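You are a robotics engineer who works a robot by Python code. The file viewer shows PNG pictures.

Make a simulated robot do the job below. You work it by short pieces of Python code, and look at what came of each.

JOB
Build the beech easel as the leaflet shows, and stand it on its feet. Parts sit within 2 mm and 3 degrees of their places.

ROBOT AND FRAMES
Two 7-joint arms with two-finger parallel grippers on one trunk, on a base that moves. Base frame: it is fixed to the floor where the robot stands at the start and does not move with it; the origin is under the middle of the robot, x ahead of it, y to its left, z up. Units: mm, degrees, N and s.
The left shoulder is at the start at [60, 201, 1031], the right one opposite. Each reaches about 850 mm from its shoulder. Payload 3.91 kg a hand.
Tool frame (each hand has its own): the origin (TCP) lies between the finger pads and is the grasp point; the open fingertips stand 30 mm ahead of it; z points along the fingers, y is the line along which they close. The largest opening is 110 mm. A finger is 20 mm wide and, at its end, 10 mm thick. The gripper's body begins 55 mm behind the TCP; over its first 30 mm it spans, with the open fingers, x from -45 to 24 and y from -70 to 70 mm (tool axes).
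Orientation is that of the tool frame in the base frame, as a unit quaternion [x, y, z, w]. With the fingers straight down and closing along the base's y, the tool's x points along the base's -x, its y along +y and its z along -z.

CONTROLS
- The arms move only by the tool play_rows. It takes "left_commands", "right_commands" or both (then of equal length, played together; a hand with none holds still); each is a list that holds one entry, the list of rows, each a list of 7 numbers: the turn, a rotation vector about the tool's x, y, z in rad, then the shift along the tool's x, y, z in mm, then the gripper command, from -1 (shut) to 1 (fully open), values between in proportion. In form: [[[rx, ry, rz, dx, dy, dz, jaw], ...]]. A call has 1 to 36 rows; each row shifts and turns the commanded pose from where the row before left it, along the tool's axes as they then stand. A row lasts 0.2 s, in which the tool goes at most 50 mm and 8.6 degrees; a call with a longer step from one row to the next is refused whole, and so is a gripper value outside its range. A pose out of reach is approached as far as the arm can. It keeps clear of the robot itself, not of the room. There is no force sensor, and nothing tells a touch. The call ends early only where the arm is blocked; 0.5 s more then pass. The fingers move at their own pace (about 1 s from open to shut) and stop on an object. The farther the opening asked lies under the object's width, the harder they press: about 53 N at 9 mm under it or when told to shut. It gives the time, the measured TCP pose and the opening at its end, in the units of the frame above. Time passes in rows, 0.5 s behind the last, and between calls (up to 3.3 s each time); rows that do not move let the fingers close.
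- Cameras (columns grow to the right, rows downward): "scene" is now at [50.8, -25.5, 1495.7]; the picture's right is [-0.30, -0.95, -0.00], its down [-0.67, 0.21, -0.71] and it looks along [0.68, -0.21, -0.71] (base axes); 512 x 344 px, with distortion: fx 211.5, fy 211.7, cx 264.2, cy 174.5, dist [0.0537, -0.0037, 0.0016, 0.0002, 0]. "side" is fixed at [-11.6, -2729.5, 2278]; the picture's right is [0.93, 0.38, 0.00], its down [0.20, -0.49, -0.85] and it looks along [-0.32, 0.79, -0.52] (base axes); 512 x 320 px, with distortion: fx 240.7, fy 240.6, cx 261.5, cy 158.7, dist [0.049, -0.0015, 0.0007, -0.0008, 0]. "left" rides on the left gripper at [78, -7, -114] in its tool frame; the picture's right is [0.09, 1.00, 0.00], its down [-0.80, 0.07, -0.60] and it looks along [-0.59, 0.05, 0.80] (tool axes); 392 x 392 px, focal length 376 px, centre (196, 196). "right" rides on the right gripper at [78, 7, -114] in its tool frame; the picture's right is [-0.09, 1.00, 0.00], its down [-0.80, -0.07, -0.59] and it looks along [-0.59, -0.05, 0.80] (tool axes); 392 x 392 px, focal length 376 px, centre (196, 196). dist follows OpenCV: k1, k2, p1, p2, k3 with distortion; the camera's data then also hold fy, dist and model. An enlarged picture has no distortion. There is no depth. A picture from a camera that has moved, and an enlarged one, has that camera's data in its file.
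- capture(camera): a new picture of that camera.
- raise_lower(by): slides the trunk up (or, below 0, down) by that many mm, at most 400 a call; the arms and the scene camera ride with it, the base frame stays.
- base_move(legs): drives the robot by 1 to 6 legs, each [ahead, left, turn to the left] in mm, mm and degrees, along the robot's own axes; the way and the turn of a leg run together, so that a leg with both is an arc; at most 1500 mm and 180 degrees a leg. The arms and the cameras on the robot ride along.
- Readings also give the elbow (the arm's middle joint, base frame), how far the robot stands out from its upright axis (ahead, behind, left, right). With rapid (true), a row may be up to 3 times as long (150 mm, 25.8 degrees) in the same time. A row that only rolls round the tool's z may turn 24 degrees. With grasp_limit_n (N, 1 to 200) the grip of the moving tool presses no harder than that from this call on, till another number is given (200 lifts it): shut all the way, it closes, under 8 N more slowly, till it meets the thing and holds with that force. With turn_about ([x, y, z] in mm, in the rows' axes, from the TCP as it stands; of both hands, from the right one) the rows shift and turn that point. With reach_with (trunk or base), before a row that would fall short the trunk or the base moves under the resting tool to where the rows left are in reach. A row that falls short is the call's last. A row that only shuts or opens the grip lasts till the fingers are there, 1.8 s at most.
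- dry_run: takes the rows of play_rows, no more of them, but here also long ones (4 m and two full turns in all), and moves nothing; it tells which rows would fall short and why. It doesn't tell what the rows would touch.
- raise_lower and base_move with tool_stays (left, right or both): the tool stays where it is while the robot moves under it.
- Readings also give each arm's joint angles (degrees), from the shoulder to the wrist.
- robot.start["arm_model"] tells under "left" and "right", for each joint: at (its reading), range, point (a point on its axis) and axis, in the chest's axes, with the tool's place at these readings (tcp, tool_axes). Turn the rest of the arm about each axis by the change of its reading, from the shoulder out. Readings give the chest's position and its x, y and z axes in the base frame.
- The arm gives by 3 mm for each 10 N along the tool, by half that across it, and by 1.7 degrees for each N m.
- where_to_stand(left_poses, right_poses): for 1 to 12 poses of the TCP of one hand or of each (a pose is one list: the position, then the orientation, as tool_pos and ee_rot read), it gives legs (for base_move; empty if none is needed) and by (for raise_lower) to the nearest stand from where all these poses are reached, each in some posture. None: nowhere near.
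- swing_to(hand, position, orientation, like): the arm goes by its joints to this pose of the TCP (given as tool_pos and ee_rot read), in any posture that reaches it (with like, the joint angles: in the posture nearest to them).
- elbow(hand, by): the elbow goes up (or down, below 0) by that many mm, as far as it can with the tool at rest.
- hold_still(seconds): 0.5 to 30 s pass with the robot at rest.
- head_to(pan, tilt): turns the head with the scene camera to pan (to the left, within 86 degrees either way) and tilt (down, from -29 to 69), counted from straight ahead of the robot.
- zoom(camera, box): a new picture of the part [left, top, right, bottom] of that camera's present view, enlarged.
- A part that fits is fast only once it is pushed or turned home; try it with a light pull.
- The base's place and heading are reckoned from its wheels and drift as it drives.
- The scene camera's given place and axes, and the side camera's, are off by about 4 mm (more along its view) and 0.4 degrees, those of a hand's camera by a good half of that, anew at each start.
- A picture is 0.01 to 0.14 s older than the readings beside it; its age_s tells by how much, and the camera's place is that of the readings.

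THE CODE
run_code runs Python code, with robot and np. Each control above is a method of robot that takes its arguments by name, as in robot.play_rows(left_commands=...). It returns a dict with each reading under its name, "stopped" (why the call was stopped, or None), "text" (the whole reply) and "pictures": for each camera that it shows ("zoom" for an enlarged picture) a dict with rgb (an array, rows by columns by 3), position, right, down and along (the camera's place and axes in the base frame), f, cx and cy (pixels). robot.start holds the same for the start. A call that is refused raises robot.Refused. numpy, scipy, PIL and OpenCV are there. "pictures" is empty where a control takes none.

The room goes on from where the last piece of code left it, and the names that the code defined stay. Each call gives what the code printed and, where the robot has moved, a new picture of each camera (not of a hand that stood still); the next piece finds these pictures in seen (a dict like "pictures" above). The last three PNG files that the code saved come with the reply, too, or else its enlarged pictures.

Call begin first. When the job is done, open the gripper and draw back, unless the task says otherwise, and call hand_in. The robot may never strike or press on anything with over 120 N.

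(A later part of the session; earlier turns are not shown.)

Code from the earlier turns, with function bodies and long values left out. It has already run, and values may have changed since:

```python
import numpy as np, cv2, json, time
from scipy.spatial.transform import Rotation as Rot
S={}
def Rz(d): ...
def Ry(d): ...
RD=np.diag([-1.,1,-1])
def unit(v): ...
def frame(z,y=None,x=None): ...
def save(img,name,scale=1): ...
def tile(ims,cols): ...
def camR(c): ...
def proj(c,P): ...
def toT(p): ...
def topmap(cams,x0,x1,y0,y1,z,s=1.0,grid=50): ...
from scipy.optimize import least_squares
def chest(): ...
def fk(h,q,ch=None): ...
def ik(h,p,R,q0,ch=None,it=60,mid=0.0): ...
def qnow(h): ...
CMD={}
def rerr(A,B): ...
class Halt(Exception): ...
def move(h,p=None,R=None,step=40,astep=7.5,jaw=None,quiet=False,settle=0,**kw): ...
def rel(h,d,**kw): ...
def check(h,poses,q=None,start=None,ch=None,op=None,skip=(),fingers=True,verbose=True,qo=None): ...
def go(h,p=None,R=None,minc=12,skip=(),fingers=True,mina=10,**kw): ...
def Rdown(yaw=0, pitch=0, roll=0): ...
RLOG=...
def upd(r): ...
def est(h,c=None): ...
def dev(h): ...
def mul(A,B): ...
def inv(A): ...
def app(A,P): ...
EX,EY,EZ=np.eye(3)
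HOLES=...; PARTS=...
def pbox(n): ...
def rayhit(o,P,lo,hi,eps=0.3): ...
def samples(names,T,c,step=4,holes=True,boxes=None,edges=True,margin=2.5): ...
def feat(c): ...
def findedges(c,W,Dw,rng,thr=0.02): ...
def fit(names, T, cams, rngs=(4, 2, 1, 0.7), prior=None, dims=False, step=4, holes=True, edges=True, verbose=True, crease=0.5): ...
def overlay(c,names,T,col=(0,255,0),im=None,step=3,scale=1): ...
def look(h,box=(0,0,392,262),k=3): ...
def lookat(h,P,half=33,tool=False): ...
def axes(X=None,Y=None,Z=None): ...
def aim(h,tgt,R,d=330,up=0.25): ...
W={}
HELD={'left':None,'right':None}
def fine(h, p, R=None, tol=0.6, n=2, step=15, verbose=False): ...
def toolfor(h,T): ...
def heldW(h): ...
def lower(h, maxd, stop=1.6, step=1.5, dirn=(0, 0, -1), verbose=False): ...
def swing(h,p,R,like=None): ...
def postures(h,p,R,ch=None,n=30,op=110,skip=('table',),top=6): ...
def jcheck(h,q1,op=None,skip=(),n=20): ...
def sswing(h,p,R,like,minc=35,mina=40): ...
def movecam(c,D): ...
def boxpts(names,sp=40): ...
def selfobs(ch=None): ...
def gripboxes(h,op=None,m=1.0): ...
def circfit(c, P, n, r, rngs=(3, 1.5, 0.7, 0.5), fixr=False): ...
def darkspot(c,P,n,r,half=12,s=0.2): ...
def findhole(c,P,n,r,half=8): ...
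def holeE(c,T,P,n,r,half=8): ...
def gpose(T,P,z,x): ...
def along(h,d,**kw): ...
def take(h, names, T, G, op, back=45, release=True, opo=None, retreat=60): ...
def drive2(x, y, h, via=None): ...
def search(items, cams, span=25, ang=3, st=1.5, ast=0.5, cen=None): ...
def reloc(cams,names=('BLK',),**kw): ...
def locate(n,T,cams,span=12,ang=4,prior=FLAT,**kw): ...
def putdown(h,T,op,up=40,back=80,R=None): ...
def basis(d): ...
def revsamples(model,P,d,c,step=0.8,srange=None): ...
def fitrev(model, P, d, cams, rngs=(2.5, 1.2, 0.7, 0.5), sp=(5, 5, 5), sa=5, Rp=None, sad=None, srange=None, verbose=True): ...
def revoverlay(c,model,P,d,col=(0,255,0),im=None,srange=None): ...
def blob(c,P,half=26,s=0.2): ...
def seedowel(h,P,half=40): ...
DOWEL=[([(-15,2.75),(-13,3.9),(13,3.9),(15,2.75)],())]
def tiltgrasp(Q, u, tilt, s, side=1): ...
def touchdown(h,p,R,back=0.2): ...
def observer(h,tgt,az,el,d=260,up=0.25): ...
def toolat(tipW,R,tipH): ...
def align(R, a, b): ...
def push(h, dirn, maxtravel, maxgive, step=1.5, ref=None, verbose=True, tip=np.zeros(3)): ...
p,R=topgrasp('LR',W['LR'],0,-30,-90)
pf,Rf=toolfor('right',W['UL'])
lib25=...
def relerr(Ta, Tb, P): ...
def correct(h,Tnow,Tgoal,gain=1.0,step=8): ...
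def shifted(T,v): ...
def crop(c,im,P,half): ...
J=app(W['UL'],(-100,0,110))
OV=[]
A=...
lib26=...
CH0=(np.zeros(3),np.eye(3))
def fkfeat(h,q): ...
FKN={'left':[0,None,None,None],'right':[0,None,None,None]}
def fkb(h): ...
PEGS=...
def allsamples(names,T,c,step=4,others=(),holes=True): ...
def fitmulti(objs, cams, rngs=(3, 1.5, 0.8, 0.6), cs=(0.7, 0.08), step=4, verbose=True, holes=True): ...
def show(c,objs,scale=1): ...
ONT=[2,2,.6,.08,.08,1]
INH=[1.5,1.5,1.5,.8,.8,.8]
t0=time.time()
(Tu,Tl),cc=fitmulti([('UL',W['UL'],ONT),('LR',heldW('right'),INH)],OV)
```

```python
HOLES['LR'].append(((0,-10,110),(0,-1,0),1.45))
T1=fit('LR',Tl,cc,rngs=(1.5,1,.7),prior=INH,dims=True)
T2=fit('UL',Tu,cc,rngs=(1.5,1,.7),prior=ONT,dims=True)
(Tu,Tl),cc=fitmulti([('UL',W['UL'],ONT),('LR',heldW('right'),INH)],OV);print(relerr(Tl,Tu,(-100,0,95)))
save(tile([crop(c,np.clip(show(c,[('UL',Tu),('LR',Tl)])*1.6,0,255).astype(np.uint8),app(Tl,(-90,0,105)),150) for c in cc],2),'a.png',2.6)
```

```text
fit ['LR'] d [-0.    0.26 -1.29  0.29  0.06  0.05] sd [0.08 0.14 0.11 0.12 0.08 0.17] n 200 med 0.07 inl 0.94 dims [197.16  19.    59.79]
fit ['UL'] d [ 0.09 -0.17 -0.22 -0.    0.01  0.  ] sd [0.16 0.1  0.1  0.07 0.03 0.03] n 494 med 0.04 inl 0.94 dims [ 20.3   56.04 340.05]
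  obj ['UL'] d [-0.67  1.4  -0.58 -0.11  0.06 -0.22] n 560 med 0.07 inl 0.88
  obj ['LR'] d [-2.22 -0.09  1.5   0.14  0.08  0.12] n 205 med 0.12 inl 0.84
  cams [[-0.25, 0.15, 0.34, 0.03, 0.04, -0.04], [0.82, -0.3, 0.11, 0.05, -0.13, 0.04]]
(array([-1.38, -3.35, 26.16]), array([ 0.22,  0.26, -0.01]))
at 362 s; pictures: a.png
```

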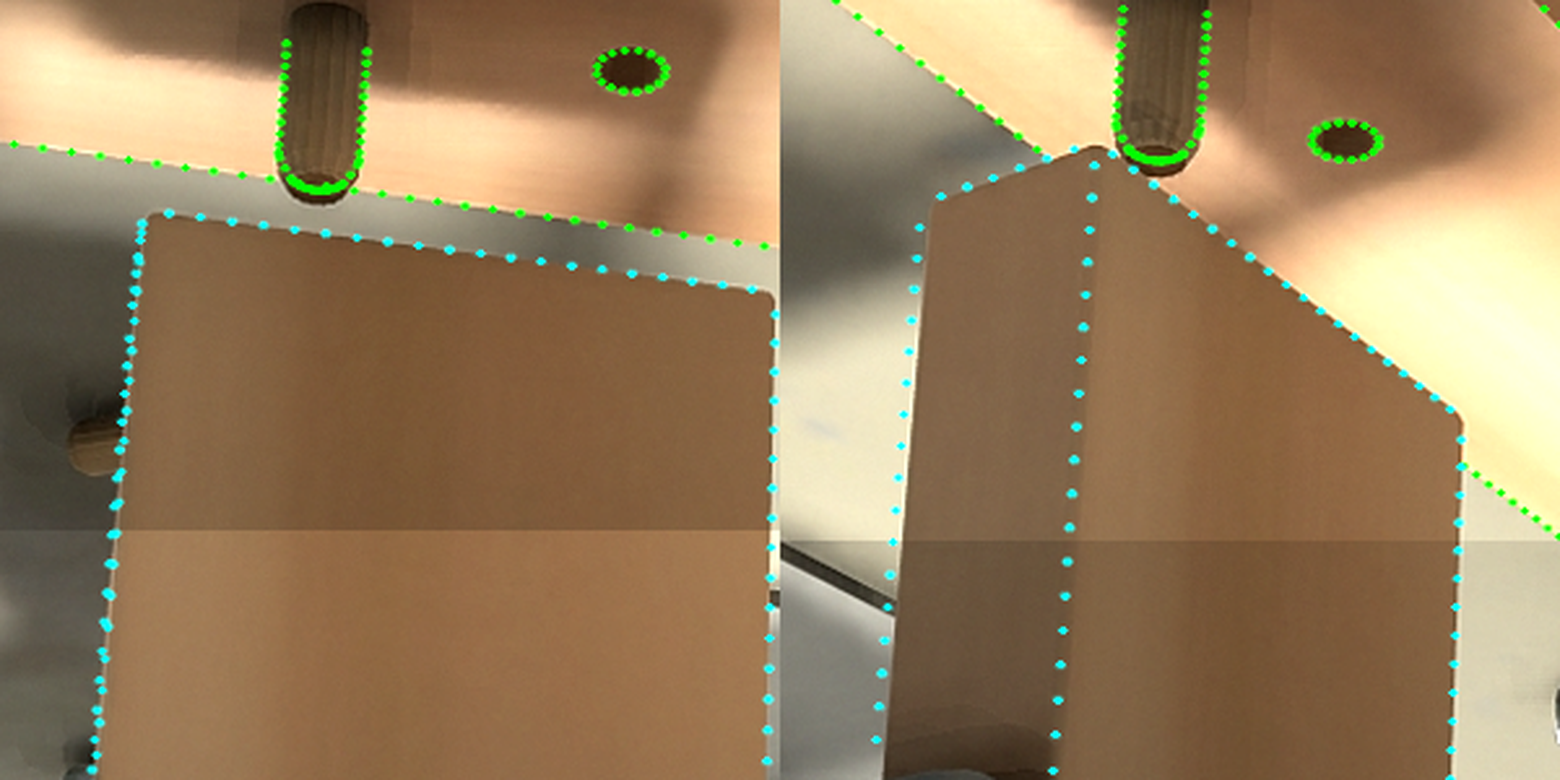

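```python
lib27=r'''
RB=1.5
def samples(names,T,c,step=4,holes=True,boxes=None,edges=True,margin=2.5):
    o=app(inv(T),c['position']);P=[];D=[];K=[]
    bx={n:(boxes[n] if boxes else pbox(n)) for n in names}
    for n in names:
        lo,hi=bx[n];rb=RB if n!='BLK' else 0.2
        if edges:
          for a in range(3):
            b,d=(a+1)%3,(a+2)%3
            for sb in (0,1):
                for sd in (0,1):
                    p=np.zeros(3);s1=2*sb-1;s2=2*sd-1;p[b]=(lo,hi)[sb][b];p[d]=(lo,hi)[sd][d]
                    vb=(o[b]-p[b])*s1;vd=(o[d]-p[d])*s2
                    if vb<=0 and vd<=0: continue
                    cr=vb>0 and vd>0
                    if cr and min(vb,vd)<0.15*max(vb,vd): continue
                    m=np.array([1,1.]) if cr else np.array([abs(vd),abs(vb)]);m/=np.linalg.norm(m)
                    nn=max(3,int((hi[a]-lo[a])/step));Q=np.tile(p,(nn,1));Q[:,a]=np.linspace(lo[a]+margin,hi[a]-margin,nn)
                    Q[:,b]+=s1*rb*(m[0]-1);Q[:,d]+=s2*rb*(m[1]-1)
                    P.append(Q);D.append(np.tile(np.eye(3)[a],(nn,1)));K+=[(n,a,sb,sd,cr)]*nn
        if holes:
            for ce,no,r in HOLES[n]:
                ce=np.array(ce,float);no=np.array(no,float)
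                if unit(o-ce)@no<0.2: continue
                F=frame(no,y=np.roll(no,1));t=np.linspace(0,2*np.pi,16,endpoint=False)
                P.append(ce+r*(np.outer(np.cos(t),F[:,0])+np.outer(np.sin(t),F[:,1])));D.append(np.outer(-np.sin(t),F[:,0])+np.outer(np.cos(t),F[:,1]));K+=[(n,-1,0,0,False)]*16
    if not P: return np.zeros((0,3)),np.zeros((0,3)),[]
    P=np.vstack(P);D=np.vstack(D);ok=np.ones(len(P),bool);kn=np.array([k[0] for k in K])
    for n in names:
        ok&=~(rayhit(o,P,*bx[n])&(kn!=n))
    Wp=app(T,P)
    for TT,lo,hi in c.get('occ',[]):
        Ti=inv(TT);ok&=~rayhit(app(Ti,c['position']),app(Ti,Wp),lo,hi,0)
    uv=proj(c,Wp);H,Wd=c['rgb'].shape[:2]
    ok&=(uv[:,0]>4)&(uv[:,0]<Wd-4)&(uv[:,1]>4)&(uv[:,1]<H-4)&((Wp-c['position'])@np.array(c['along'])>20)
    return P[ok],D[ok],[k for k,f in zip(K,ok) if f]
'''
open('/workdir/lib27.py','w').write(lib27);exec(lib27)
PEGS['UL']=[((-100,0,95),(1,0,0),17)]
for RB in (0.8,1.2,1.5,2.0):
    print('RB',RB)
    (Tu,Tl),cc=fitmulti([('UL',W['UL'],ONT),('LR',heldW('right'),INH)],OV);print(relerr(Tl,Tu,(-100,0,95)))
    T1=fit('LR',Tl,cc,rngs=(1.5,1,.7),prior=INH,dims=True,holes=False);T1=fit('UL',Tu,cc,rngs=(1.5,1,.7),prior=ONT,dims=True,holes=False)
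```

```text
RB 0.8
  obj ['UL'] d [-0.79  1.59 -0.43 -0.11  0.07 -0.2 ] n 563 med 0.09 inl 0.89
  obj ['LR'] d [-2.05  0.1   1.51  0.2   0.1  -0.36] n 171 med 0.10 inl 0.75
  cams [[-0.34, 0.06, 0.34, 0.04, 0.07, -0.03], [0.88, -0.28, -0.09, 0.04, -0.15, 0.03]]
(array([-1.13, -3.08, 26.01]), array([ 0.28,  0.28, -0.51]))
fit ['LR'] d [-0.28  0.3   0.06  0.1  -0.01  0.56] sd [0.11 0.18 1.06 0.15 0.09 0.19] n 146 med 0.06 inl 0.98 dims [199.87  19.34  59.6 ]
fit ['UL'] d [ 0.38 -0.62 -0.66  0.01  0.   -0.02] sd [0.3  0.13 0.12 0.07 0.05 0.05] n 403 med 0.03 inl 0.98 dims [ 20.48  56.31 341.01]
RB 1.2
  obj ['UL'] d [-0.7   1.7  -0.36 -0.12  0.06 -0.1 ] n 557 med 0.12 inl 0.76
  obj ['LR'] d [-2.    0.03  1.26  0.24  0.09  0.09] n 174 med 0.10 inl 0.82
  cams [[-0.32, -0.17, 0.22, 0.06, 0.08, 0.0], [0.84, -0.05, -0.0, 0.03, -0.16, 0.0]]
(array([-1.14, -3.17, 25.72]), array([ 0.33,  0.28, -0.16]))
fit ['LR'] d [-0.19  0.29  0.05  0.01  0.    0.2 ] sd [0.11 0.18 1.06 0.14 0.09 0.21] n 140 med 0.05 inl 0.99 dims [199.88  19.66  59.66]
fit ['UL'] d [ 0.96 -1.02 -1.08  0.03  0.05 -0.15] sd [0.32 0.14 0.13 0.07 0.05 0.05] n 402 med 0.04 inl 0.98 dims [ 20.74  56.6  342.36]
RB 1.5
  obj ['UL'] d [-1.26  2.3   0.   -0.14 -0.04 -0.  ] n 542 med 0.09 inl 0.74
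  obj ['LR'] d [-2.6   0.56  0.86  0.17  0.04 -0.06] n 176 med 0.15 inl 0.78
  cams [[-0.77, 0.12, 0.21, 0.06, 0.07, -0.03], [1.49, -0.53, -0.41, 0.07, -0.02, 0.01]]
(array([-1.08, -3.21, 25.07]), array([ 0.28,  0.33, -0.42]))
fit ['LR'] d [-0.18  0.18  0.07  0.07  0.03  0.36] sd [0.12 0.18 1.06 0.15 0.09 0.2 ] n 143 med 0.08 inl 0.97 dims [199.79  19.68  59.68]
fit ['UL'] d [-1.79 -0.42 -0.81 -0.06  0.04 -0.06] sd [0.31 0.13 0.12 0.07 0.05 0.06] n 401 med 0.04 inl 0.97 dims [ 20.88  56.19 336.62]
RB 2.0
  obj ['UL'] d [-1.42  2.14  0.11 -0.16 -0.01 -0.09] n 533 med 0.11 inl 0.77
  obj ['LR'] d [-2.77  0.49  0.6   0.21  0.01  0.21] n 176 med 0.11 inl 0.89
  cams [[-0.99, 0.43, 0.28, 0.05, 0.04, -0.02], [1.76, -0.8, -0.57, 0.09, -0.02, -0.02]]
(array([-1.05, -3.23, 24.65]), array([ 0.34,  0.27, -0.05]))
fit ['LR'] d [-0.06  0.06  0.07  0.05  0.02  0.11] sd [0.12 0.18 1.06 0.14 0.09 0.2 ] n 139 med 0.08 inl 0.99 dims [199.76  19.95  59.86]
fit ['UL'] d [-1.52 -0.69 -1.3  -0.09  0.02 -0.02] sd [0.31 0.14 0.13 0.07 0.05 0.06] n 399 med 0.05 inl 0.97 dims [ 21.24  56.48 337.55]
at 362 s; pictures: none, as the robot has not moved
```

```python
RB=1.5
lib26=lib26.replace("w=np.array([0.5 if k[4] else 1. for k in K])","w=np.array([0.3 if k[4] else 1. for k in K])\n    if len(P): w=w*np.where(app(T,P)[:,2]<ZT+3,0.3,1)")
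open('/workdir/lib26.py','w').write(lib26);exec(lib26)
(Tu,Tl),cc=fitmulti([('UL',W['UL'],ONT),('LR',heldW('right'),INH)],OV);print(relerr(Tl,Tu,(-100,0,95)))
correct('right',Tl,shifted(Tu,[0,0,19.5]))
Tl=shifted(Tu,[0,0,19.5])
OV=[look('left')]
go('left',*observer('left',J+[0,0,25],-85,30,290),settle=2,quiet=True);OV.append(look('left'))
(Tu,Tl),cc=fitmulti([('UL',Tu,ONT),('LR',Tl,INH)],OV);print(relerr(Tl,Tu,(-100,0,95)),dev('right'))
save(tile([crop(c,np.clip(show(c,[('UL',Tu),('LR',Tl)])*1.4,0,255).astype(np.uint8),app(Tl,(-100,0,105)),150) for c in cc],2),'a.png',2)
```

```text
obj ['UL'] d [-0.51  1.08 -0.36 -0.11  0.11 -0.32] n 552 med 0.11 inl 0.91
  obj ['LR'] d [-1.99 -0.08  0.88  0.17 -0.03  0.17] n 169 med 0.08 inl 0.88
  cams [[-0.25, 0.16, 0.15, 0.01, 0.0, -0.01], [0.75, -0.27, 0.15, 0.08, -0.13, 0.01]]
(array([-1.14, -3.1 , 25.24]), array([0.25, 0.12, 0.14]))
  obj ['UL'] d [-0.53  0.03 -0.44 -0.15  0.05 -0.03] n 481 med 0.10 inl 0.93
  obj ['LR'] d [-1.32  1.09  0.35  0.27 -0.25  0.19] n 172 med 0.08 inl 0.90
  cams [[0.89, -0.41, -0.0, 0.08, -0.08, 0.02], [-0.54, 0.17, 0.52, 0.04, 0.01, -0.04]]
(array([-0.36,  1.41, 20.15]), array([ 0.41, -0.31,  0.22])) (array([-0.41, -0.72, -0.9 ]), array([ 0.2 , -0.19, -0.16]))
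at 365 s; pictures: scene, right, left, side, a.png
```

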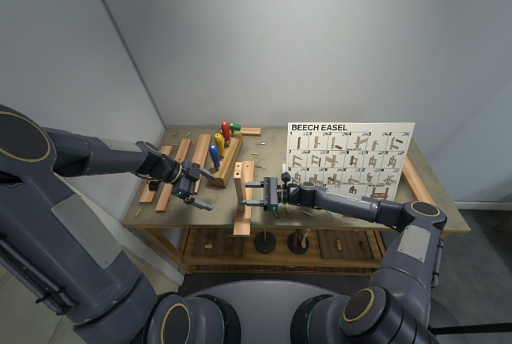

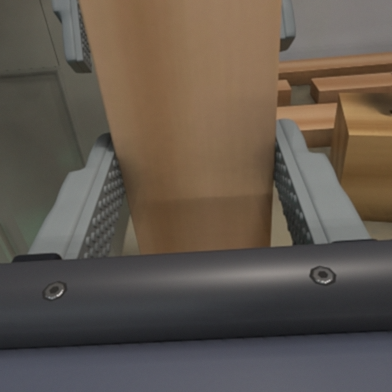

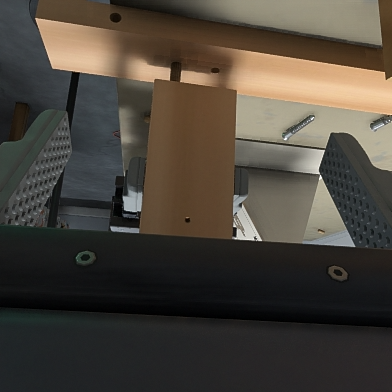

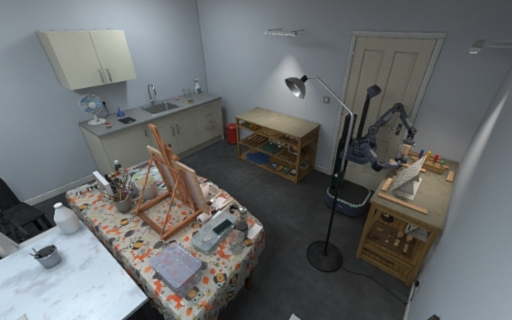

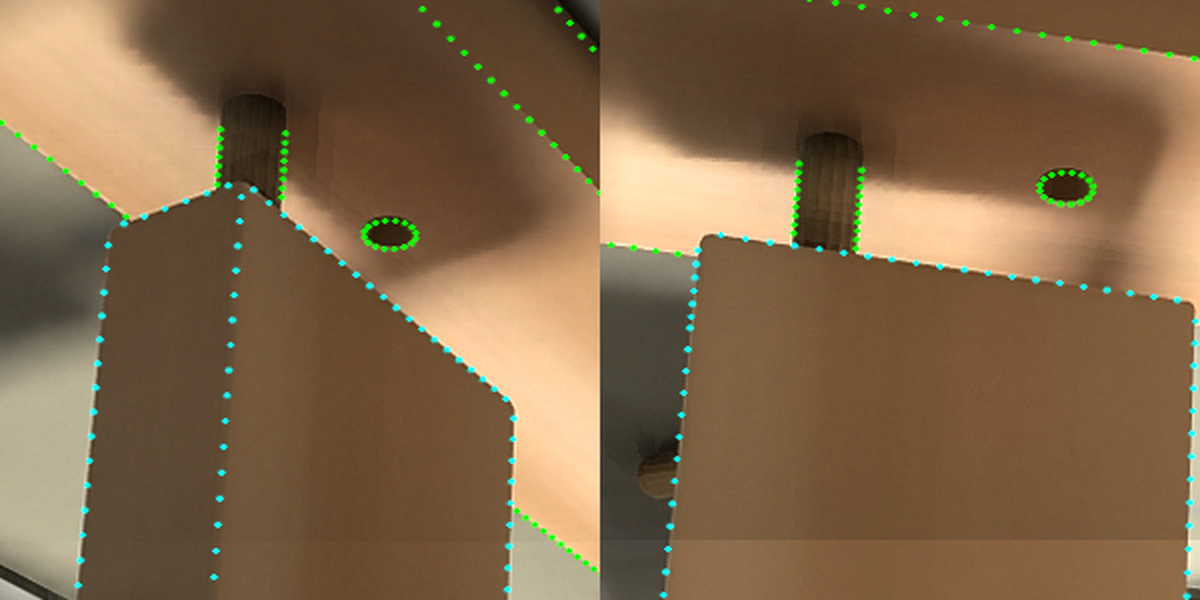

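```python
rel('right',[0.3,-0.9,0],quiet=True,settle=2)
tipL=app(HELD['right'][1],(-100,0,95))
a,g=push('right',-EZ,21,6,step=1.5,tip=tipL)
c=look('left');(Tu,Tl),cc=fitmulti([('UL',Tu,ONT),('LR',shifted(Tl,[0,-0.9,-a]),INH)],[c]);print(relerr(Tl,Tu,(-100,0,95)),dev('right'))
save(crop(cc[0],np.clip(show(cc[0],[('UL',Tu),('LR',Tl)])*1.4,0,255).astype(np.uint8),app(Tl,(-100,0,105)),150),'a.png',2)
```

```text
cmd/went/give/side/ang: 1.5 2.6 -1.1 0.7 0.3 | 3.0 3.5 -0.5 1.0 0.3 | 4.5 5.4 -0.9 1.2 0.3 | 6.0 5.6 0.4 1.0 0.4 | 7.5 6.5 1.0 0.8 0.4 | 9.0 8.3 0.7 1.1 0.2 | 10.5 8.7 1.8 1.0 0.3 | 12.0 8.8 3.2 0.4 0.3 | 13.5 9.6 3.9 0.8 0.3 | 15.0 10.2 4.8 1.0 0.4 | 16.5 11.8 4.7 1.2 0.4 | 18.0 12.8 5.2 1.3 0.4 | 19.5 13.1 6.4 1.0 0.5
  obj ['UL'] d [ 1.45  1.31  0.14 -0.02 -0.02  0.15] n 214 med 0.04 inl 0.96
  obj ['LR'] d [ 1.82 -1.19 -0.98 -0.32  0.21  0.07] n 81 med 0.07 inl 0.95
  cams [[-0.57, 0.1, 0.03, 0.02, 0.03, -0.04]]
(array([-0.36, -2.38,  6.06]), array([ 0.12, -0.07,  0.13])) (array([ 0.82, -1.16,  5.6 ]), array([ 0.42,  0.17, -0.13]))
at 373 s; pictures: scene, right, side, a.png
```

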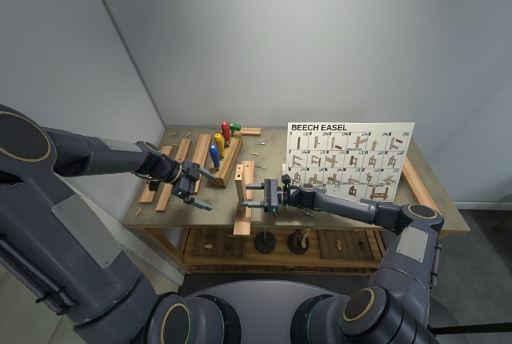

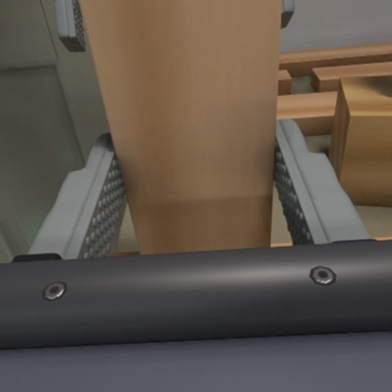

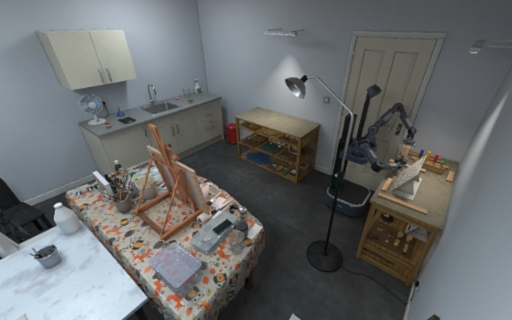

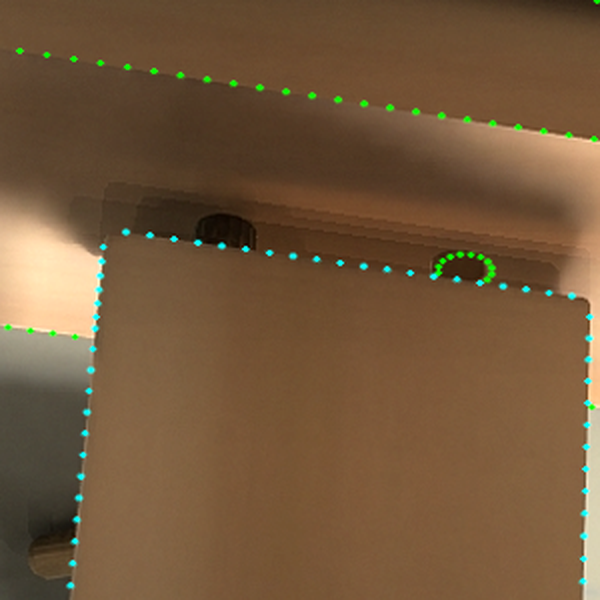

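```python
a2,g2=push('right',-EZ,8.5,7,step=1.5,tip=tipL)
print(dev('right'),heldW('right')[0]-Tu[0])
z=lookat('left',J,55);save(np.clip(z['rgb']*1.5,0,255),'a.png',1.6)
```

```text
cmd/went/give/side/ang: 1.5 1.8 -0.3 0.5 0.4 | 3.0 2.2 0.8 1.0 0.5 | 4.5 3.1 1.4 0.3 0.6 | 6.0 3.4 2.6 0.5 0.6 | 7.5 4.1 3.4 0.1 0.7 | 9.0 5.2 3.8 0.1 0.8 | 10.5 5.8 4.7 1.0 1.1 | 12.0 7.3 4.7 1.3 1.2 | 13.5 7.6 5.9 1.4 1.3 | 15.0 8.2 6.8 0.8 1.4 | 16.5 8.6 7.9 0.9 1.6
(array([ 0.55, -1.68, 13.06]), array([ 1.56,  0.09, -0.11])) [ 1.19 -2.94 -1.85]
at 379 s; pictures: scene, right, side, a.png
```

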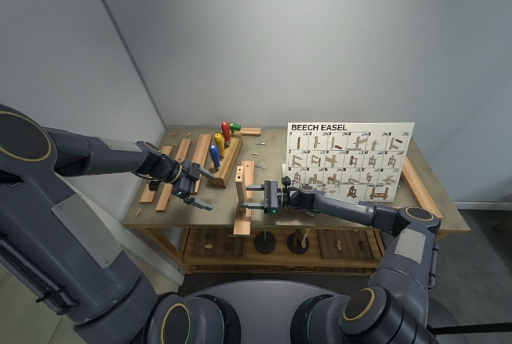

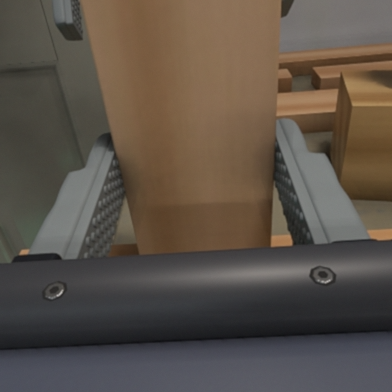

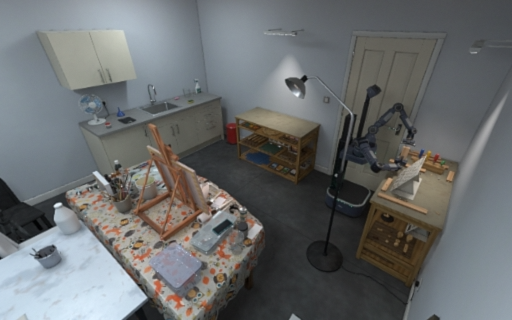

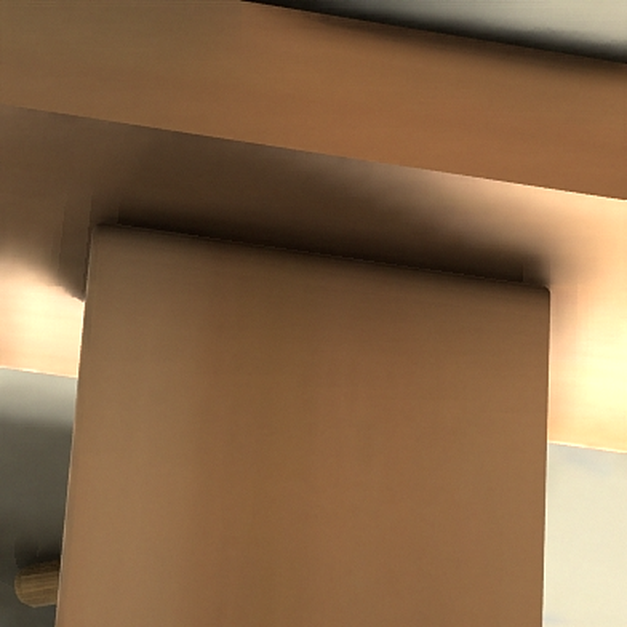

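```python
e,a=dev('right');move('right',CMD['right'][0]+e*[0.5,0.5,0.92],step=5,settle=2);print(dev('right'))
OV=[look('left')]
go('left',*observer('left',J+[0,0,25],-40,28,290),settle=2,quiet=True);OV.append(look('left'))
PEGS['UL']=[];HOLES['UL']=[x for x in HOLES['UL'] if x[0][2] not in (95,) and x[0]!=(-100,0,125)]
Tl=heldW('right');T0=Tu
(Tu,Tl),cc=fitmulti([('UL',Tu,ONT),('LR',Tu,INH)],OV);print(relerr(Tl,Tu,(-100,0,95)),relerr(heldW('right'),Tl,(-30,0,110)))
save(tile([crop(c,np.clip(show(c,[('UL',Tu),('LR',Tu)])*1.4,0,255).astype(np.uint8),app(Tl,(-100,0,105)),150) for c in cc],2),'a.png',2)
```

```text
right cmd [557.18  94.77 887.98] err [-1.28 -0.24  1.51] ang [ 1.02  0.01 -0.1 ] open 59.2
(array([-1.28, -0.24,  1.51]), array([ 1.02,  0.01, -0.1 ]))
  obj ['UL'] d [-0.44  0.38  0.88 -0.05 -0.04  0.08] n 401 med 0.05 inl 0.97
  obj ['LR'] d [-1.23 -2.09 -1.5   0.01 -0.07  0.35] n 161 med 0.05 inl 0.96
  cams [[0.07, -0.29, -0.07, 0.03, 0.06, 0.03], [0.25, 0.7, -0.8, 0.05, 0.03, 0.01]]
(array([-0.66, -2.44, -2.34]), array([ 0.06, -0.02,  0.27])) (array([0.72, 0.32, 0.34]), array([ 1.09, -0.15, -0.39]))
at 382 s; pictures: scene, right, left, side, a.png
```

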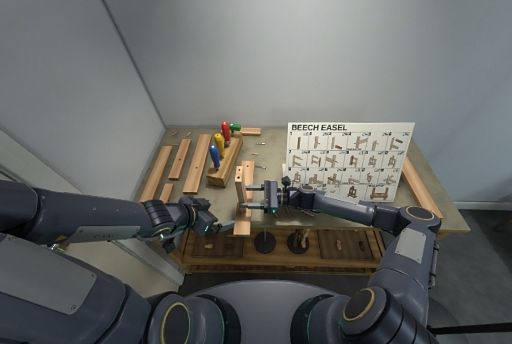

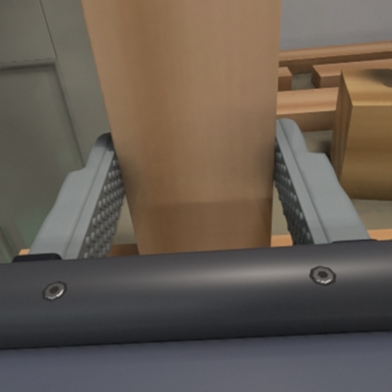

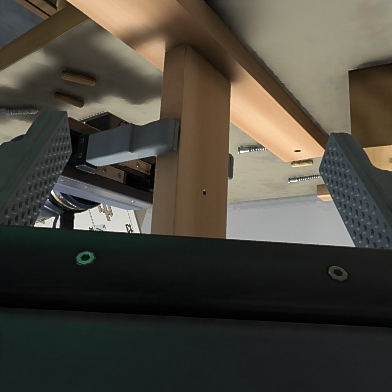

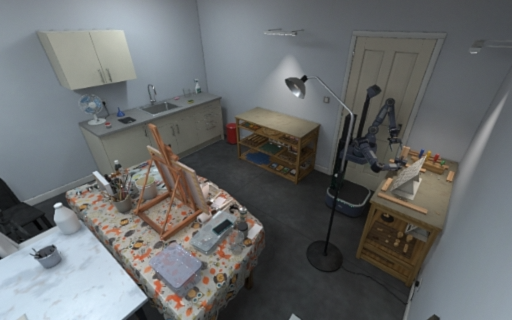

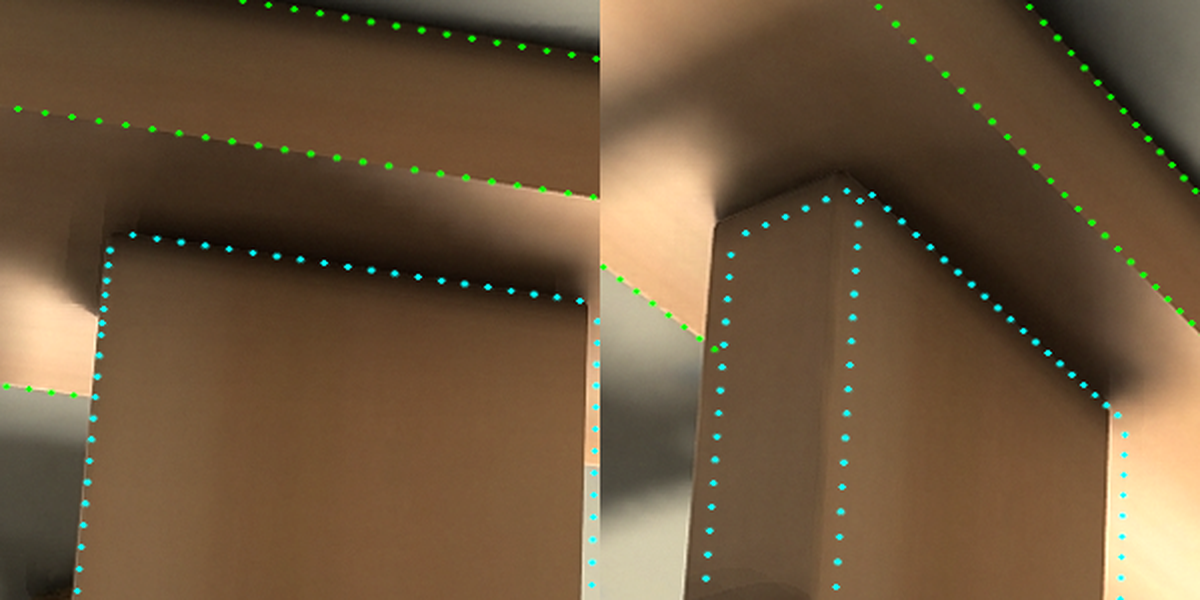

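```python
def onTable(n,T,z0=800.4):
    # snap a lying thing onto the bench
    R=T[1].copy();k=np.abs(R[2]).argmax();R=align(R,np.eye(3)[k]*np.sign(R[2,k]),EZ);names=[n] if isinstance(n,str) else n
    al=np.vstack([pbox(m) for m in names]);ce=(al.min(0)+al.max(0))/2;t=app(T,ce)-R@ce
    t[2]+=z0-app((t,R),boxpts(names))[:,2].min();return t,R
open('/workdir/lib27.py','a').write('''
def onTable(n,T,z0=800.4):
    R=T[1].copy();k=np.abs(R[2]).argmax();R=align(R,np.eye(3)[k]*np.sign(R[2,k]),EZ);names=[n] if isinstance(n,str) else n
    al=np.vstack([pbox(m) for m in names]);ce=(al.min(0)+al.max(0))/2;t=app(T,ce)-R@ce
    t[2]+=z0-app((t,R),boxpts(names))[:,2].min();return t,R
ONT=[2,2,.25,.05,.05,1]
''');ONT=[2,2,.25,.05,.05,1]
po=observer('left',J+[0,0,15],-8,42,300)
o=check('left',[po],op=110)
if o[0][0]<1 and o[0][2]>15:
    go('left',*po,settle=2,quiet=True);OV.append(look('left'))
T0=onTable('UL',Tl)
(Tu,Tl),cc=fitmulti([('UL',T0,ONT),('LR',T0,INH)],OV);print(relerr(Tl,Tu,(-100,0,95)))
(Ta,),cc=fitmulti([(['UL','LR'],T0,ONT)],OV)
save(tile([crop(c,np.clip(show(c,[(['UL','LR'],Ta)])*1.4,0,255).astype(np.uint8),app(Tl,(-100,0,105)),150) for c in cc],3),'a.png',1.7)
```

```text
chk [455. 127. 967.] ikerr 0.2 clear 99 platform arm 48 [ -79.   26.  -56.  138.  161.  -11. -146.]
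  obj ['UL'] d [-0.24 -0.5   0.1  -0.05  0.02 -0.36] n 524 med 0.09 inl 0.88
  obj ['LR'] d [-0.1   0.11 -0.47 -0.15 -0.07 -0.4 ] n 268 med 0.05 inl 0.97
  cams [[-0.06, 0.07, 0.76, 0.06, 0.09, 0.06], [0.85, 0.1, -0.65, 0.06, -0.08, -0.05], [-0.73, -0.13, -0.82, -0.01, 0.02, 0.02]]
(array([ 0.26, -0.03, -0.62]), array([-0.1 , -0.09, -0.03]))
  obj ['UL', 'LR'] d [-0.32 -0.12  0.09 -0.06  0.   -0.38] n 794 med 0.09 inl 0.87
  cams [[-0.13, -0.07, 0.39, 0.05, 0.1, 0.03], [0.73, 0.05, -0.33, 0.07, -0.06, -0.02], [-0.56, 0.03, -0.8, 0.04, 0.02, 0.01]]
at 384 s; pictures: scene, left, side, a.png
```

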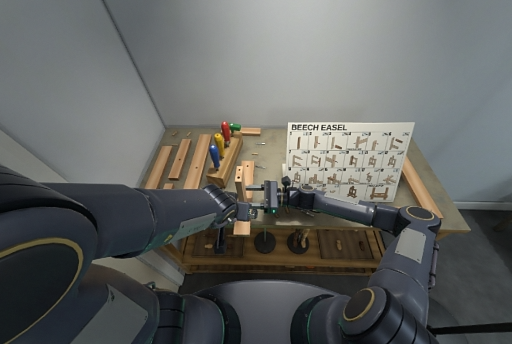

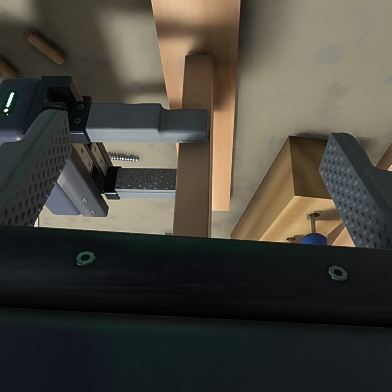

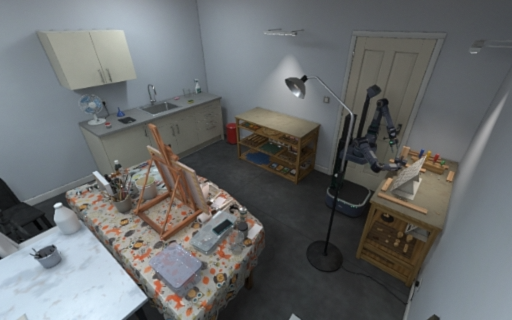

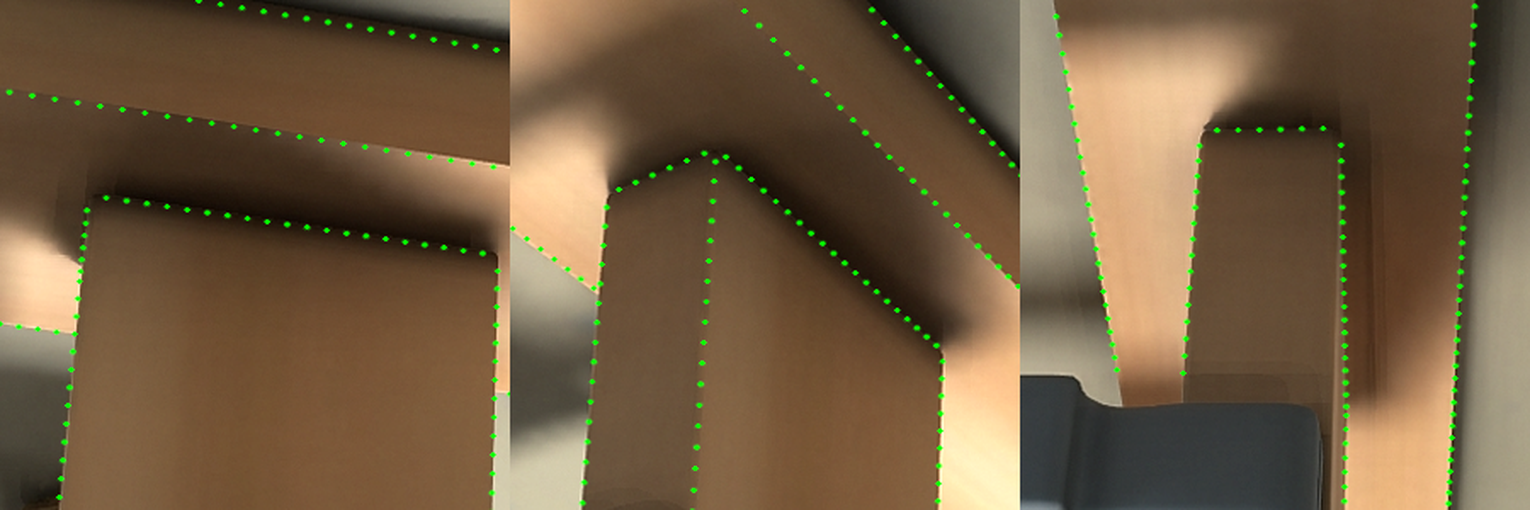

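```python
go('left',*observer('left',J+[0,0,25],-45,30,330),quiet=True)
go('left',[470,380,1130],RD);print(qnow('left'))
A=['UL','LR'];W['A']=Ta;HELD['right']=(A,mul(inv(est('right')),Ta))
move('right',*est('right'),quiet=True)
rel('right',[0,0,6],step=3,settle=1);rel('right',[0,0,30],step=10,quiet=True)
p,R=CMD['right'];pu=np.array([555,93,1010.])
Tinv=(np.zeros(3),axes(X=-EZ,Z=-EX));Tinv=(np.array([556,116,800.4])-Tinv[1]@np.array([100,0,110.]),Tinv[1])
pf,Rf=toolfor('right',Tinv);print(pf)
path=[(pu,R),(pu,Ry(-60)@R),(pu,Ry(-120)@R),(pu,Rf),(pf+[0,0,20],Rf)]
o=check('right',path)
```

```text
Traceback (most recent call last):
  File "code62", line 2, in <module>
    go('left',*observer('left',J+[0,0,25],-45,30,330),quiet=True)
    ~~^^^^^^^^^^^^^^^^^^^^^^^^^^^^^^^^^^^^^^^^^^^^^^^^^^^^^^^^^^^
Halt: go left to [446.3  221.23 967.81] refused: ikerr 0.2 clear (-55.753300989788386, 'leftwall:85') arm 65 q [  89.   55.  100.  142.  101.  -47. -169.]
at 384 s; pictures: none, as the robot has not moved
```

```python
print(qnow('left'),toT(S['left_elbow']),S['stands out'])
p,R=CMD['left']
for path in ([(p+[0,20,130],R),([480,250,1150],RD)],[(p+[10,30,60],Rdown(-8,0)),([480,250,1150],RD)]):
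    o=check('left',path);print()
qs=postures('left',[480,250,1150],RD)
for q in qs[:4]: print(jcheck('left',q))
```

```text
[ -80.7   26.   -56.7  138.   161.8  -11.8 -146. ] [ 191.91  198.82 1403.8 ] [501.0, 287.0, 287.0, 482.0]
chk [ 455.  147. 1097.] ikerr 10.0 clear 143 platform arm 60 [-126.   13.  -98.  124.  161.  -45. -152.]
chk [ 480.  250. 1150.] ikerr 8.3 clear 108 leftwall:85 arm 76 [-126.  -11. -102.   99.  151.  -88. -153.]

chk [ 465.  157. 1027.] ikerr 0.2 clear 140 platform arm 54 [ -31.   15.   -9.  116.  161.  -59. -155.]
chk [ 480.  250. 1150.] ikerr 0.0 clear 161 leftwall:85 arm 53 [ -24.    3.   -9.   99.  161.  -83. -163.]

[ 92. -21.  89.  99.   1.  80.  -4.] margin 35 clear 194 handle:91 elbow [ 174.  229. 1409.]
[-88.  22. -92.  99.   2.  80.  -5.] margin 35 clear 194 handle:91 elbow [ 174.  221. 1409.]
[-82.   9. -75.  99. -11.  81.   8.] margin 34 clear 192 handle:90 elbow [ 175.  295. 1403.]
[-60.   4. -48.  99. -17.  83.  14.] margin 32 clear 176 leftwall:85 elbow [ 180.  326. 1396.]
[-44.   3. -31.  99. -18.  83.  16.] margin 32 clear 168 leftwall:85 elbow [ 182.  334. 1393.]
[-31.   3. -17.  99. -19.  83.  17.] margin 32 clear 163 leftwall:85 elbow [ 183.  339. 1392.]
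((123.4444955717057, 'tools:f'), 6.711617312348041, np.float64(970.0091937629745))
((108.02312306003516, 'tools:f'), 10.049831617874796, np.float64(970.0091937629745))
((122.15709752744475, 'tools:f'), 11.24305109421591, np.float64(970.0091937629745))
((128.02830426408815, 'platform'), 7.817810712776612, np.float64(970.0091937629745))
at 384 s; pictures: none, as the robot has not moved
```

```python
go('left',p+[10,30,60],Rdown(-8,0),step=15,astep=5);print(qnow('left'))
go('left',[470,290,1170],RD,step=25);print(qnow('left'))
try:
    sswing('left',[470,300,1200],RD,[-20,5,-5,95,-19,85,15],mina=30)
except robot.Refused as e: print('refused',e)
```

```text
left cmd [ 465.19  157.46 1026.9 ] err [-0.18 -2.29  0.25] ang [-0.03  0.1   0.05] open 110.0
[ -40.5   15.2  -19.   116.   163.9  -58.2 -157.4]
left cmd [ 470.  290. 1170.] err [-0.6  -1.33  1.27] ang [-0.22  0.04  0.16] open 110.0
[ -29.7   -1.   -19.1   96.7  160.2  -88.1 -168.7]
sswing [-18.  -1.  -7.  91. -20.  93.   9.] e 0.0 (125.87888815901897, 'leftwall:f') arm 165 zmin 1173
refused it found no way there; nothing moved
at 388 s; pictures: scene, left, side
```

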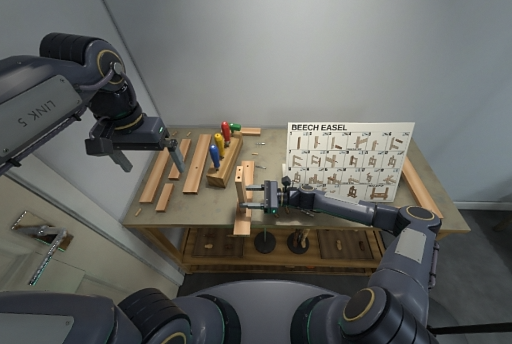

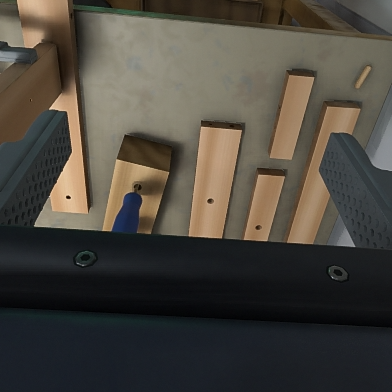

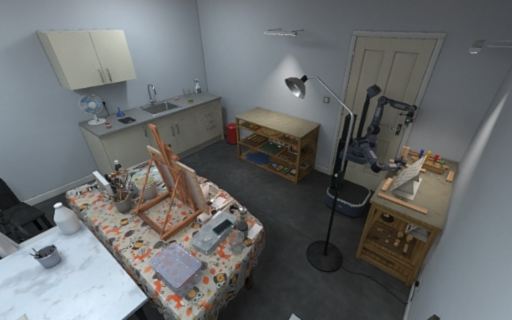

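```python
lib28=r'''
def jswing(h,q1,n=2,minc=35,mina=40):
    q0=qnow(h);q1=np.array(q1,float);w,aa,zmin=jcheck(h,q1,n=30);print('jswing',w,'arm %.0f zmin %.0f'%(aa,zmin))
    if w[0]<minc or aa<mina: raise Halt('jswing refused')
    for i in range(1,n+1):
        q=q0+(q1-q0)*i/n;p,R=fk(h,q)[:2];swing(h,p,R,q)
'''
open('/workdir/lib28.py','w').write(lib28);exec(lib28)
q,e=ik('left',np.array([470,290,1200.]),RD,[-10,8,5,92,-19,88,15])
jswing('left',q,3)
A=['UL','LR'];W['A']=Ta;HELD['right']=(A,mul(inv(est('right')),Ta))
p,R=est('right');pu=np.array([555,93,1010.])
Ri=axes(X=-EZ,Z=-EX);Tinv=(np.array([556,116,800.4])-Ri@np.array([100,0,110.]),Ri)
pf,Rf=toolfor('right',Tinv);print(pf)
path=[(pu,R),(pu,Ry(-60)@R),(pu,Ry(-120)@R),(pu,Rf),(pf+[0,0,20],Rf)]
o=check('right',path)
```

```text
jswing (129.0422051937827, 'leftwall:f') arm 165 zmin 1173
swing left err [ 0.9  -0.52  0.25] [-0.04 -0.07 -0.04] J [ -27.7   -1.2  -16.3   95.1  100.2  -28.  -108.9] elbow [ 160.48  351.45 1384.1 ]
swing left err [ 0.3  -0.52  1.02] [ 0.02 -0.01  0.13] J [-25.2  -1.1 -13.2  93.4  39.2  32.4 -47.9] elbow [ 160.28  349.31 1386.8 ]
swing left err [-0.33  0.13  0.88] [-0.01 -0.18  0.2 ] J [-23.   -1.  -10.7  91.7 -19.8  93.3  11.2] elbow [ 159.19  351.59 1388.2 ]
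[554.51  93.64 930.64]
chk [ 555.   93. 1010.] ikerr 0.0 clear 22 table:held arm 114 [ 41.  80.  65. 106.  13.  26.  69.]
chk [ 555.   93. 1010.] ikerr 0.2 clear 41 tools:held arm 110 [ 44.  88.  73. 106. -13.  27.  31.]
chk [ 555.   93. 1010.] ikerr 0.3 clear 60 tools:held arm 82 [ 46.  97.  81. 106. -38.  31.  -8.]
chk [ 555.   93. 1010.] ikerr 0.3 clear 59 tools:held arm 79 [ 47. 106.  89. 107. -58.  38. -53.]
chk [555.  94. 951.] ikerr 0.0 clear 20 table:held arm 119 [ 51. 114.  85. 104. -59.  41. -62.]
at 394 s; pictures: scene, left, side
```

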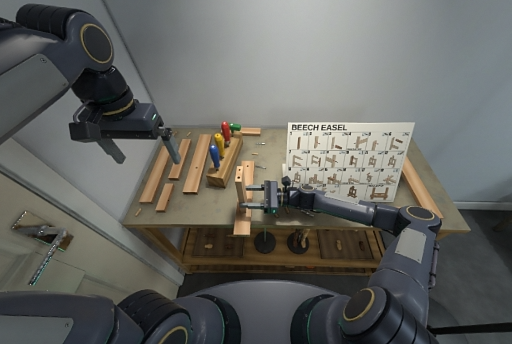

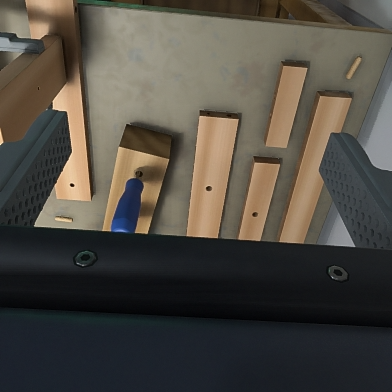

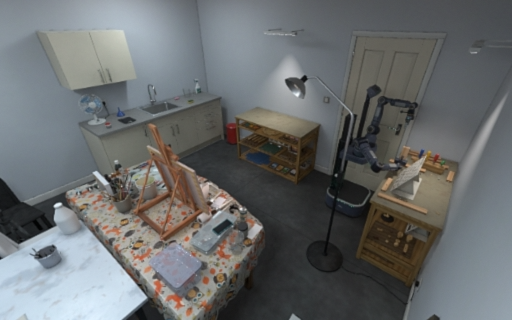

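```python
move('right',*est('right'),quiet=True)
rel('right',[0,0,6],step=3,settle=1);rel('right',[0,0,30],step=10,quiet=True)
for pp,RR in path[:4]:
    go('right',pp,RR,step=20,astep=6,quiet=True);print(qnow('right'),toT(S['right_elbow']))
r=upd(robot.elbow(hand='right',by=100));print(r['stopped'],qnow('right'),toT(S['right_elbow']),dev('right'))
go('right',pf+[0,0,20],Rf,step=15,settle=2);print(qnow('right'))
```

```text
right cmd [556.95  93.6  896.29] err [ 0.55 -0.05 -2.4 ] ang [-0.22  0.33  0.12] open 59.2
[ 41.3  79.2  64.9 106.8  15.1  26.   67.5] [ 425.76 -395.24 1054.6 ]
[ 44.2  87.   72.9 106.5 -12.   26.2  30.8] [ 418.46 -394.89 1007.2 ]
[ 46.4  96.2  80.7 106.6 -37.   30.6  -8.8] [ 409.65 -382.99  955.  ]
[ 47.4 103.4  87.2 107.5 -54.   35.8 -55.2] [ 400.   -368.94  913.6 ]
None [ 44.5  86.8  72.8 107.3 -14.8  24.9 -86.6] [ 418.99 -397.02 1010.  ] (array([-0.04, -1.33, -1.35]), array([-0.31,  0.12, -0.09]))
right cmd [554.51  93.64 950.64] err [-1.07 -0.49 -0.26] ang [-0.24  0.14 -0.12] open 59.2
[ 46.9  94.3  68.6 104.6 -18.4  26.8 -92.3]
at 408 s; pictures: scene, right, side
```

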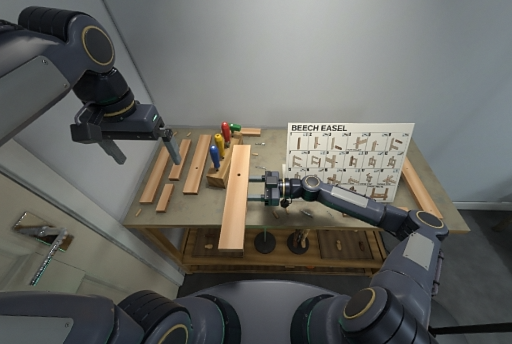

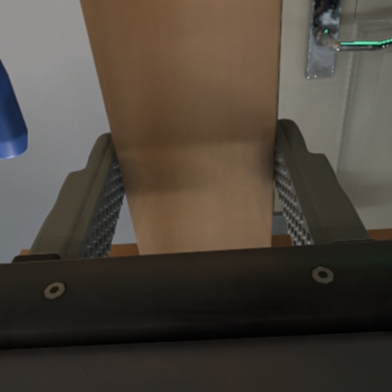

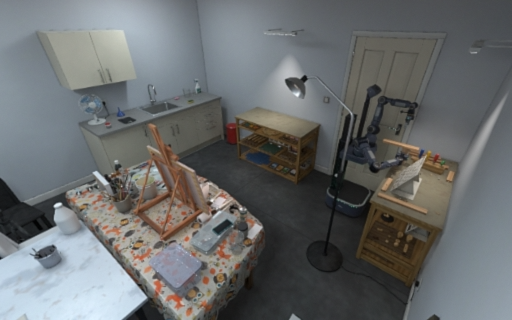

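```python
fine('right',pf+[0,0,2.5],Rf);print(lower('right',9,stop=2.0,step=1),dev('right'))
W['A']=heldW('right')
go('left',[600,200,1200],RD,quiet=True)
R=Rdown(-25,-10);p=aim('left',[757,55,804],R,300);print(p)
go('left',p+[0,0,150],R,quiet=True);go('left',p,R,settle=2)
z=lookat('left',[757,55,804],45)
save(topmap([z],730,790,15,100,804.3,0.08,10),'a.png')
```

```text
(5, np.float64(2.166642791369327)) (array([-1.42, -2.34,  0.44]), array([ 0.03,  0.08, -0.11]))
[749.95  56.17 969.6 ]
Traceback (most recent call last):
  File "code67", line 6, in <module>
    go('left',p+[0,0,150],R,quiet=True);go('left',p,R,settle=2)
    ~~^^^^^^^^^^^^^^^^^^^^^^^^^^^^^^^^^
Halt: go left to [ 749.95   56.17 1119.6 ] refused: ikerr 30.1 clear (49.332628341785686, 'leaf:f') arm 67 q [-26.  72. -22.   7.   0. 112.  -8.]
at 415 s; pictures: scene, right, left, side
```

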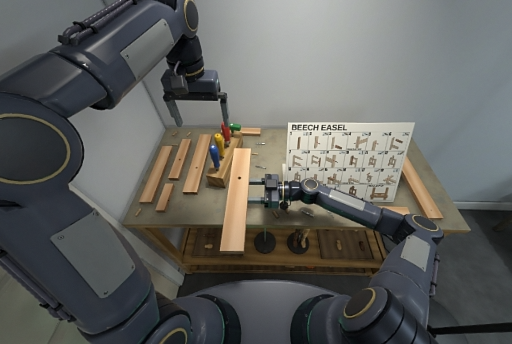

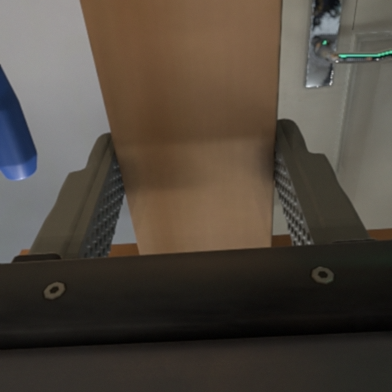

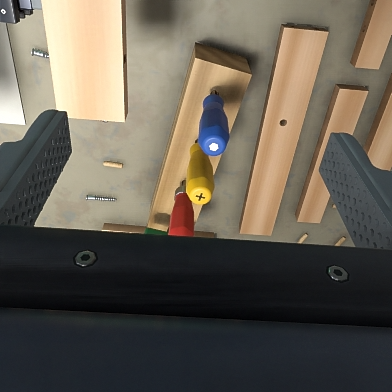

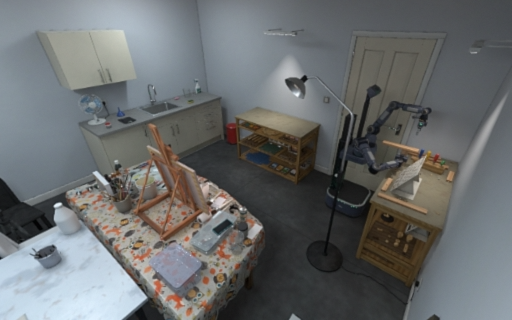

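```python
park=[(pf+[0,0,100],Rf),(np.array([560,0,1120.]),Rf),(np.array([570,-330,1200.]),Rz(-35)@Rf)]
o=check('right',park)
Q=np.array([533,-125,804.]);u=unit([0.43,0.9,0]);R=frame(-EZ,x=-u)
o2=check('left',[([520,50,1050],RD),(Q+[0,0,170],R),(Q+[0,0,30],R)],qo=o[-1][3],op=24,skip=('table',))
```

```text
chk [ 555.   94. 1031.] ikerr 0.0 clear 24 table:held arm 50 [ 43.  84.  75. 108. -14.  24. -84.]
chk [ 560.    0. 1120.] ikerr 0.0 clear 89 shoulders arm 30 [ 54.  72.  87. 107.  -7.  39. -77.]
chk [ 570. -330. 1200.] ikerr 0.0 clear 96 leaf:held arm 108 [ 96.  61. 107.  93.  -1.  55. -72.]
chk [ 520.   50. 1050.] ikerr 0.0 clear 149 tools:f arm 190 [-38.  30.  -5.  96. -15.  66.  41.]
chk [ 533. -125.  974.] ikerr 0.0 clear 101 leaf:f arm 73 [-56.  58. -16.  74.  -0.  64. 109.]
chk [ 533. -125.  834.] ikerr 0.0 clear 35 leaf:f arm 80 [-52.  72. -15.  77.   0.  46. 109.]
at 415 s; pictures: none, as the robot has not moved
```

```python
go('left',[520,300,1200],RD,quiet=True)
for pp,RR in park: go('right',pp,RR,step=25,quiet=True)
go('left',[520,50,1050],RD,quiet=True,jaw=24)
R=Rdown(60,-15);go('left',aim('left',Q,R,260,0.33),R,settle=2)
z=lookat('left',Q,45)
save(topmap([z],500,570,-165,-85,804.3,0.08,10),'a.png')
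```

```text
left cmd [548.01 -97.03 931.73] err [-2.21  1.6  -1.34] ang [ 0.27  0.33 -0.19] open 24.0
at 429 s; pictures: scene, right, left, side, a.png
```

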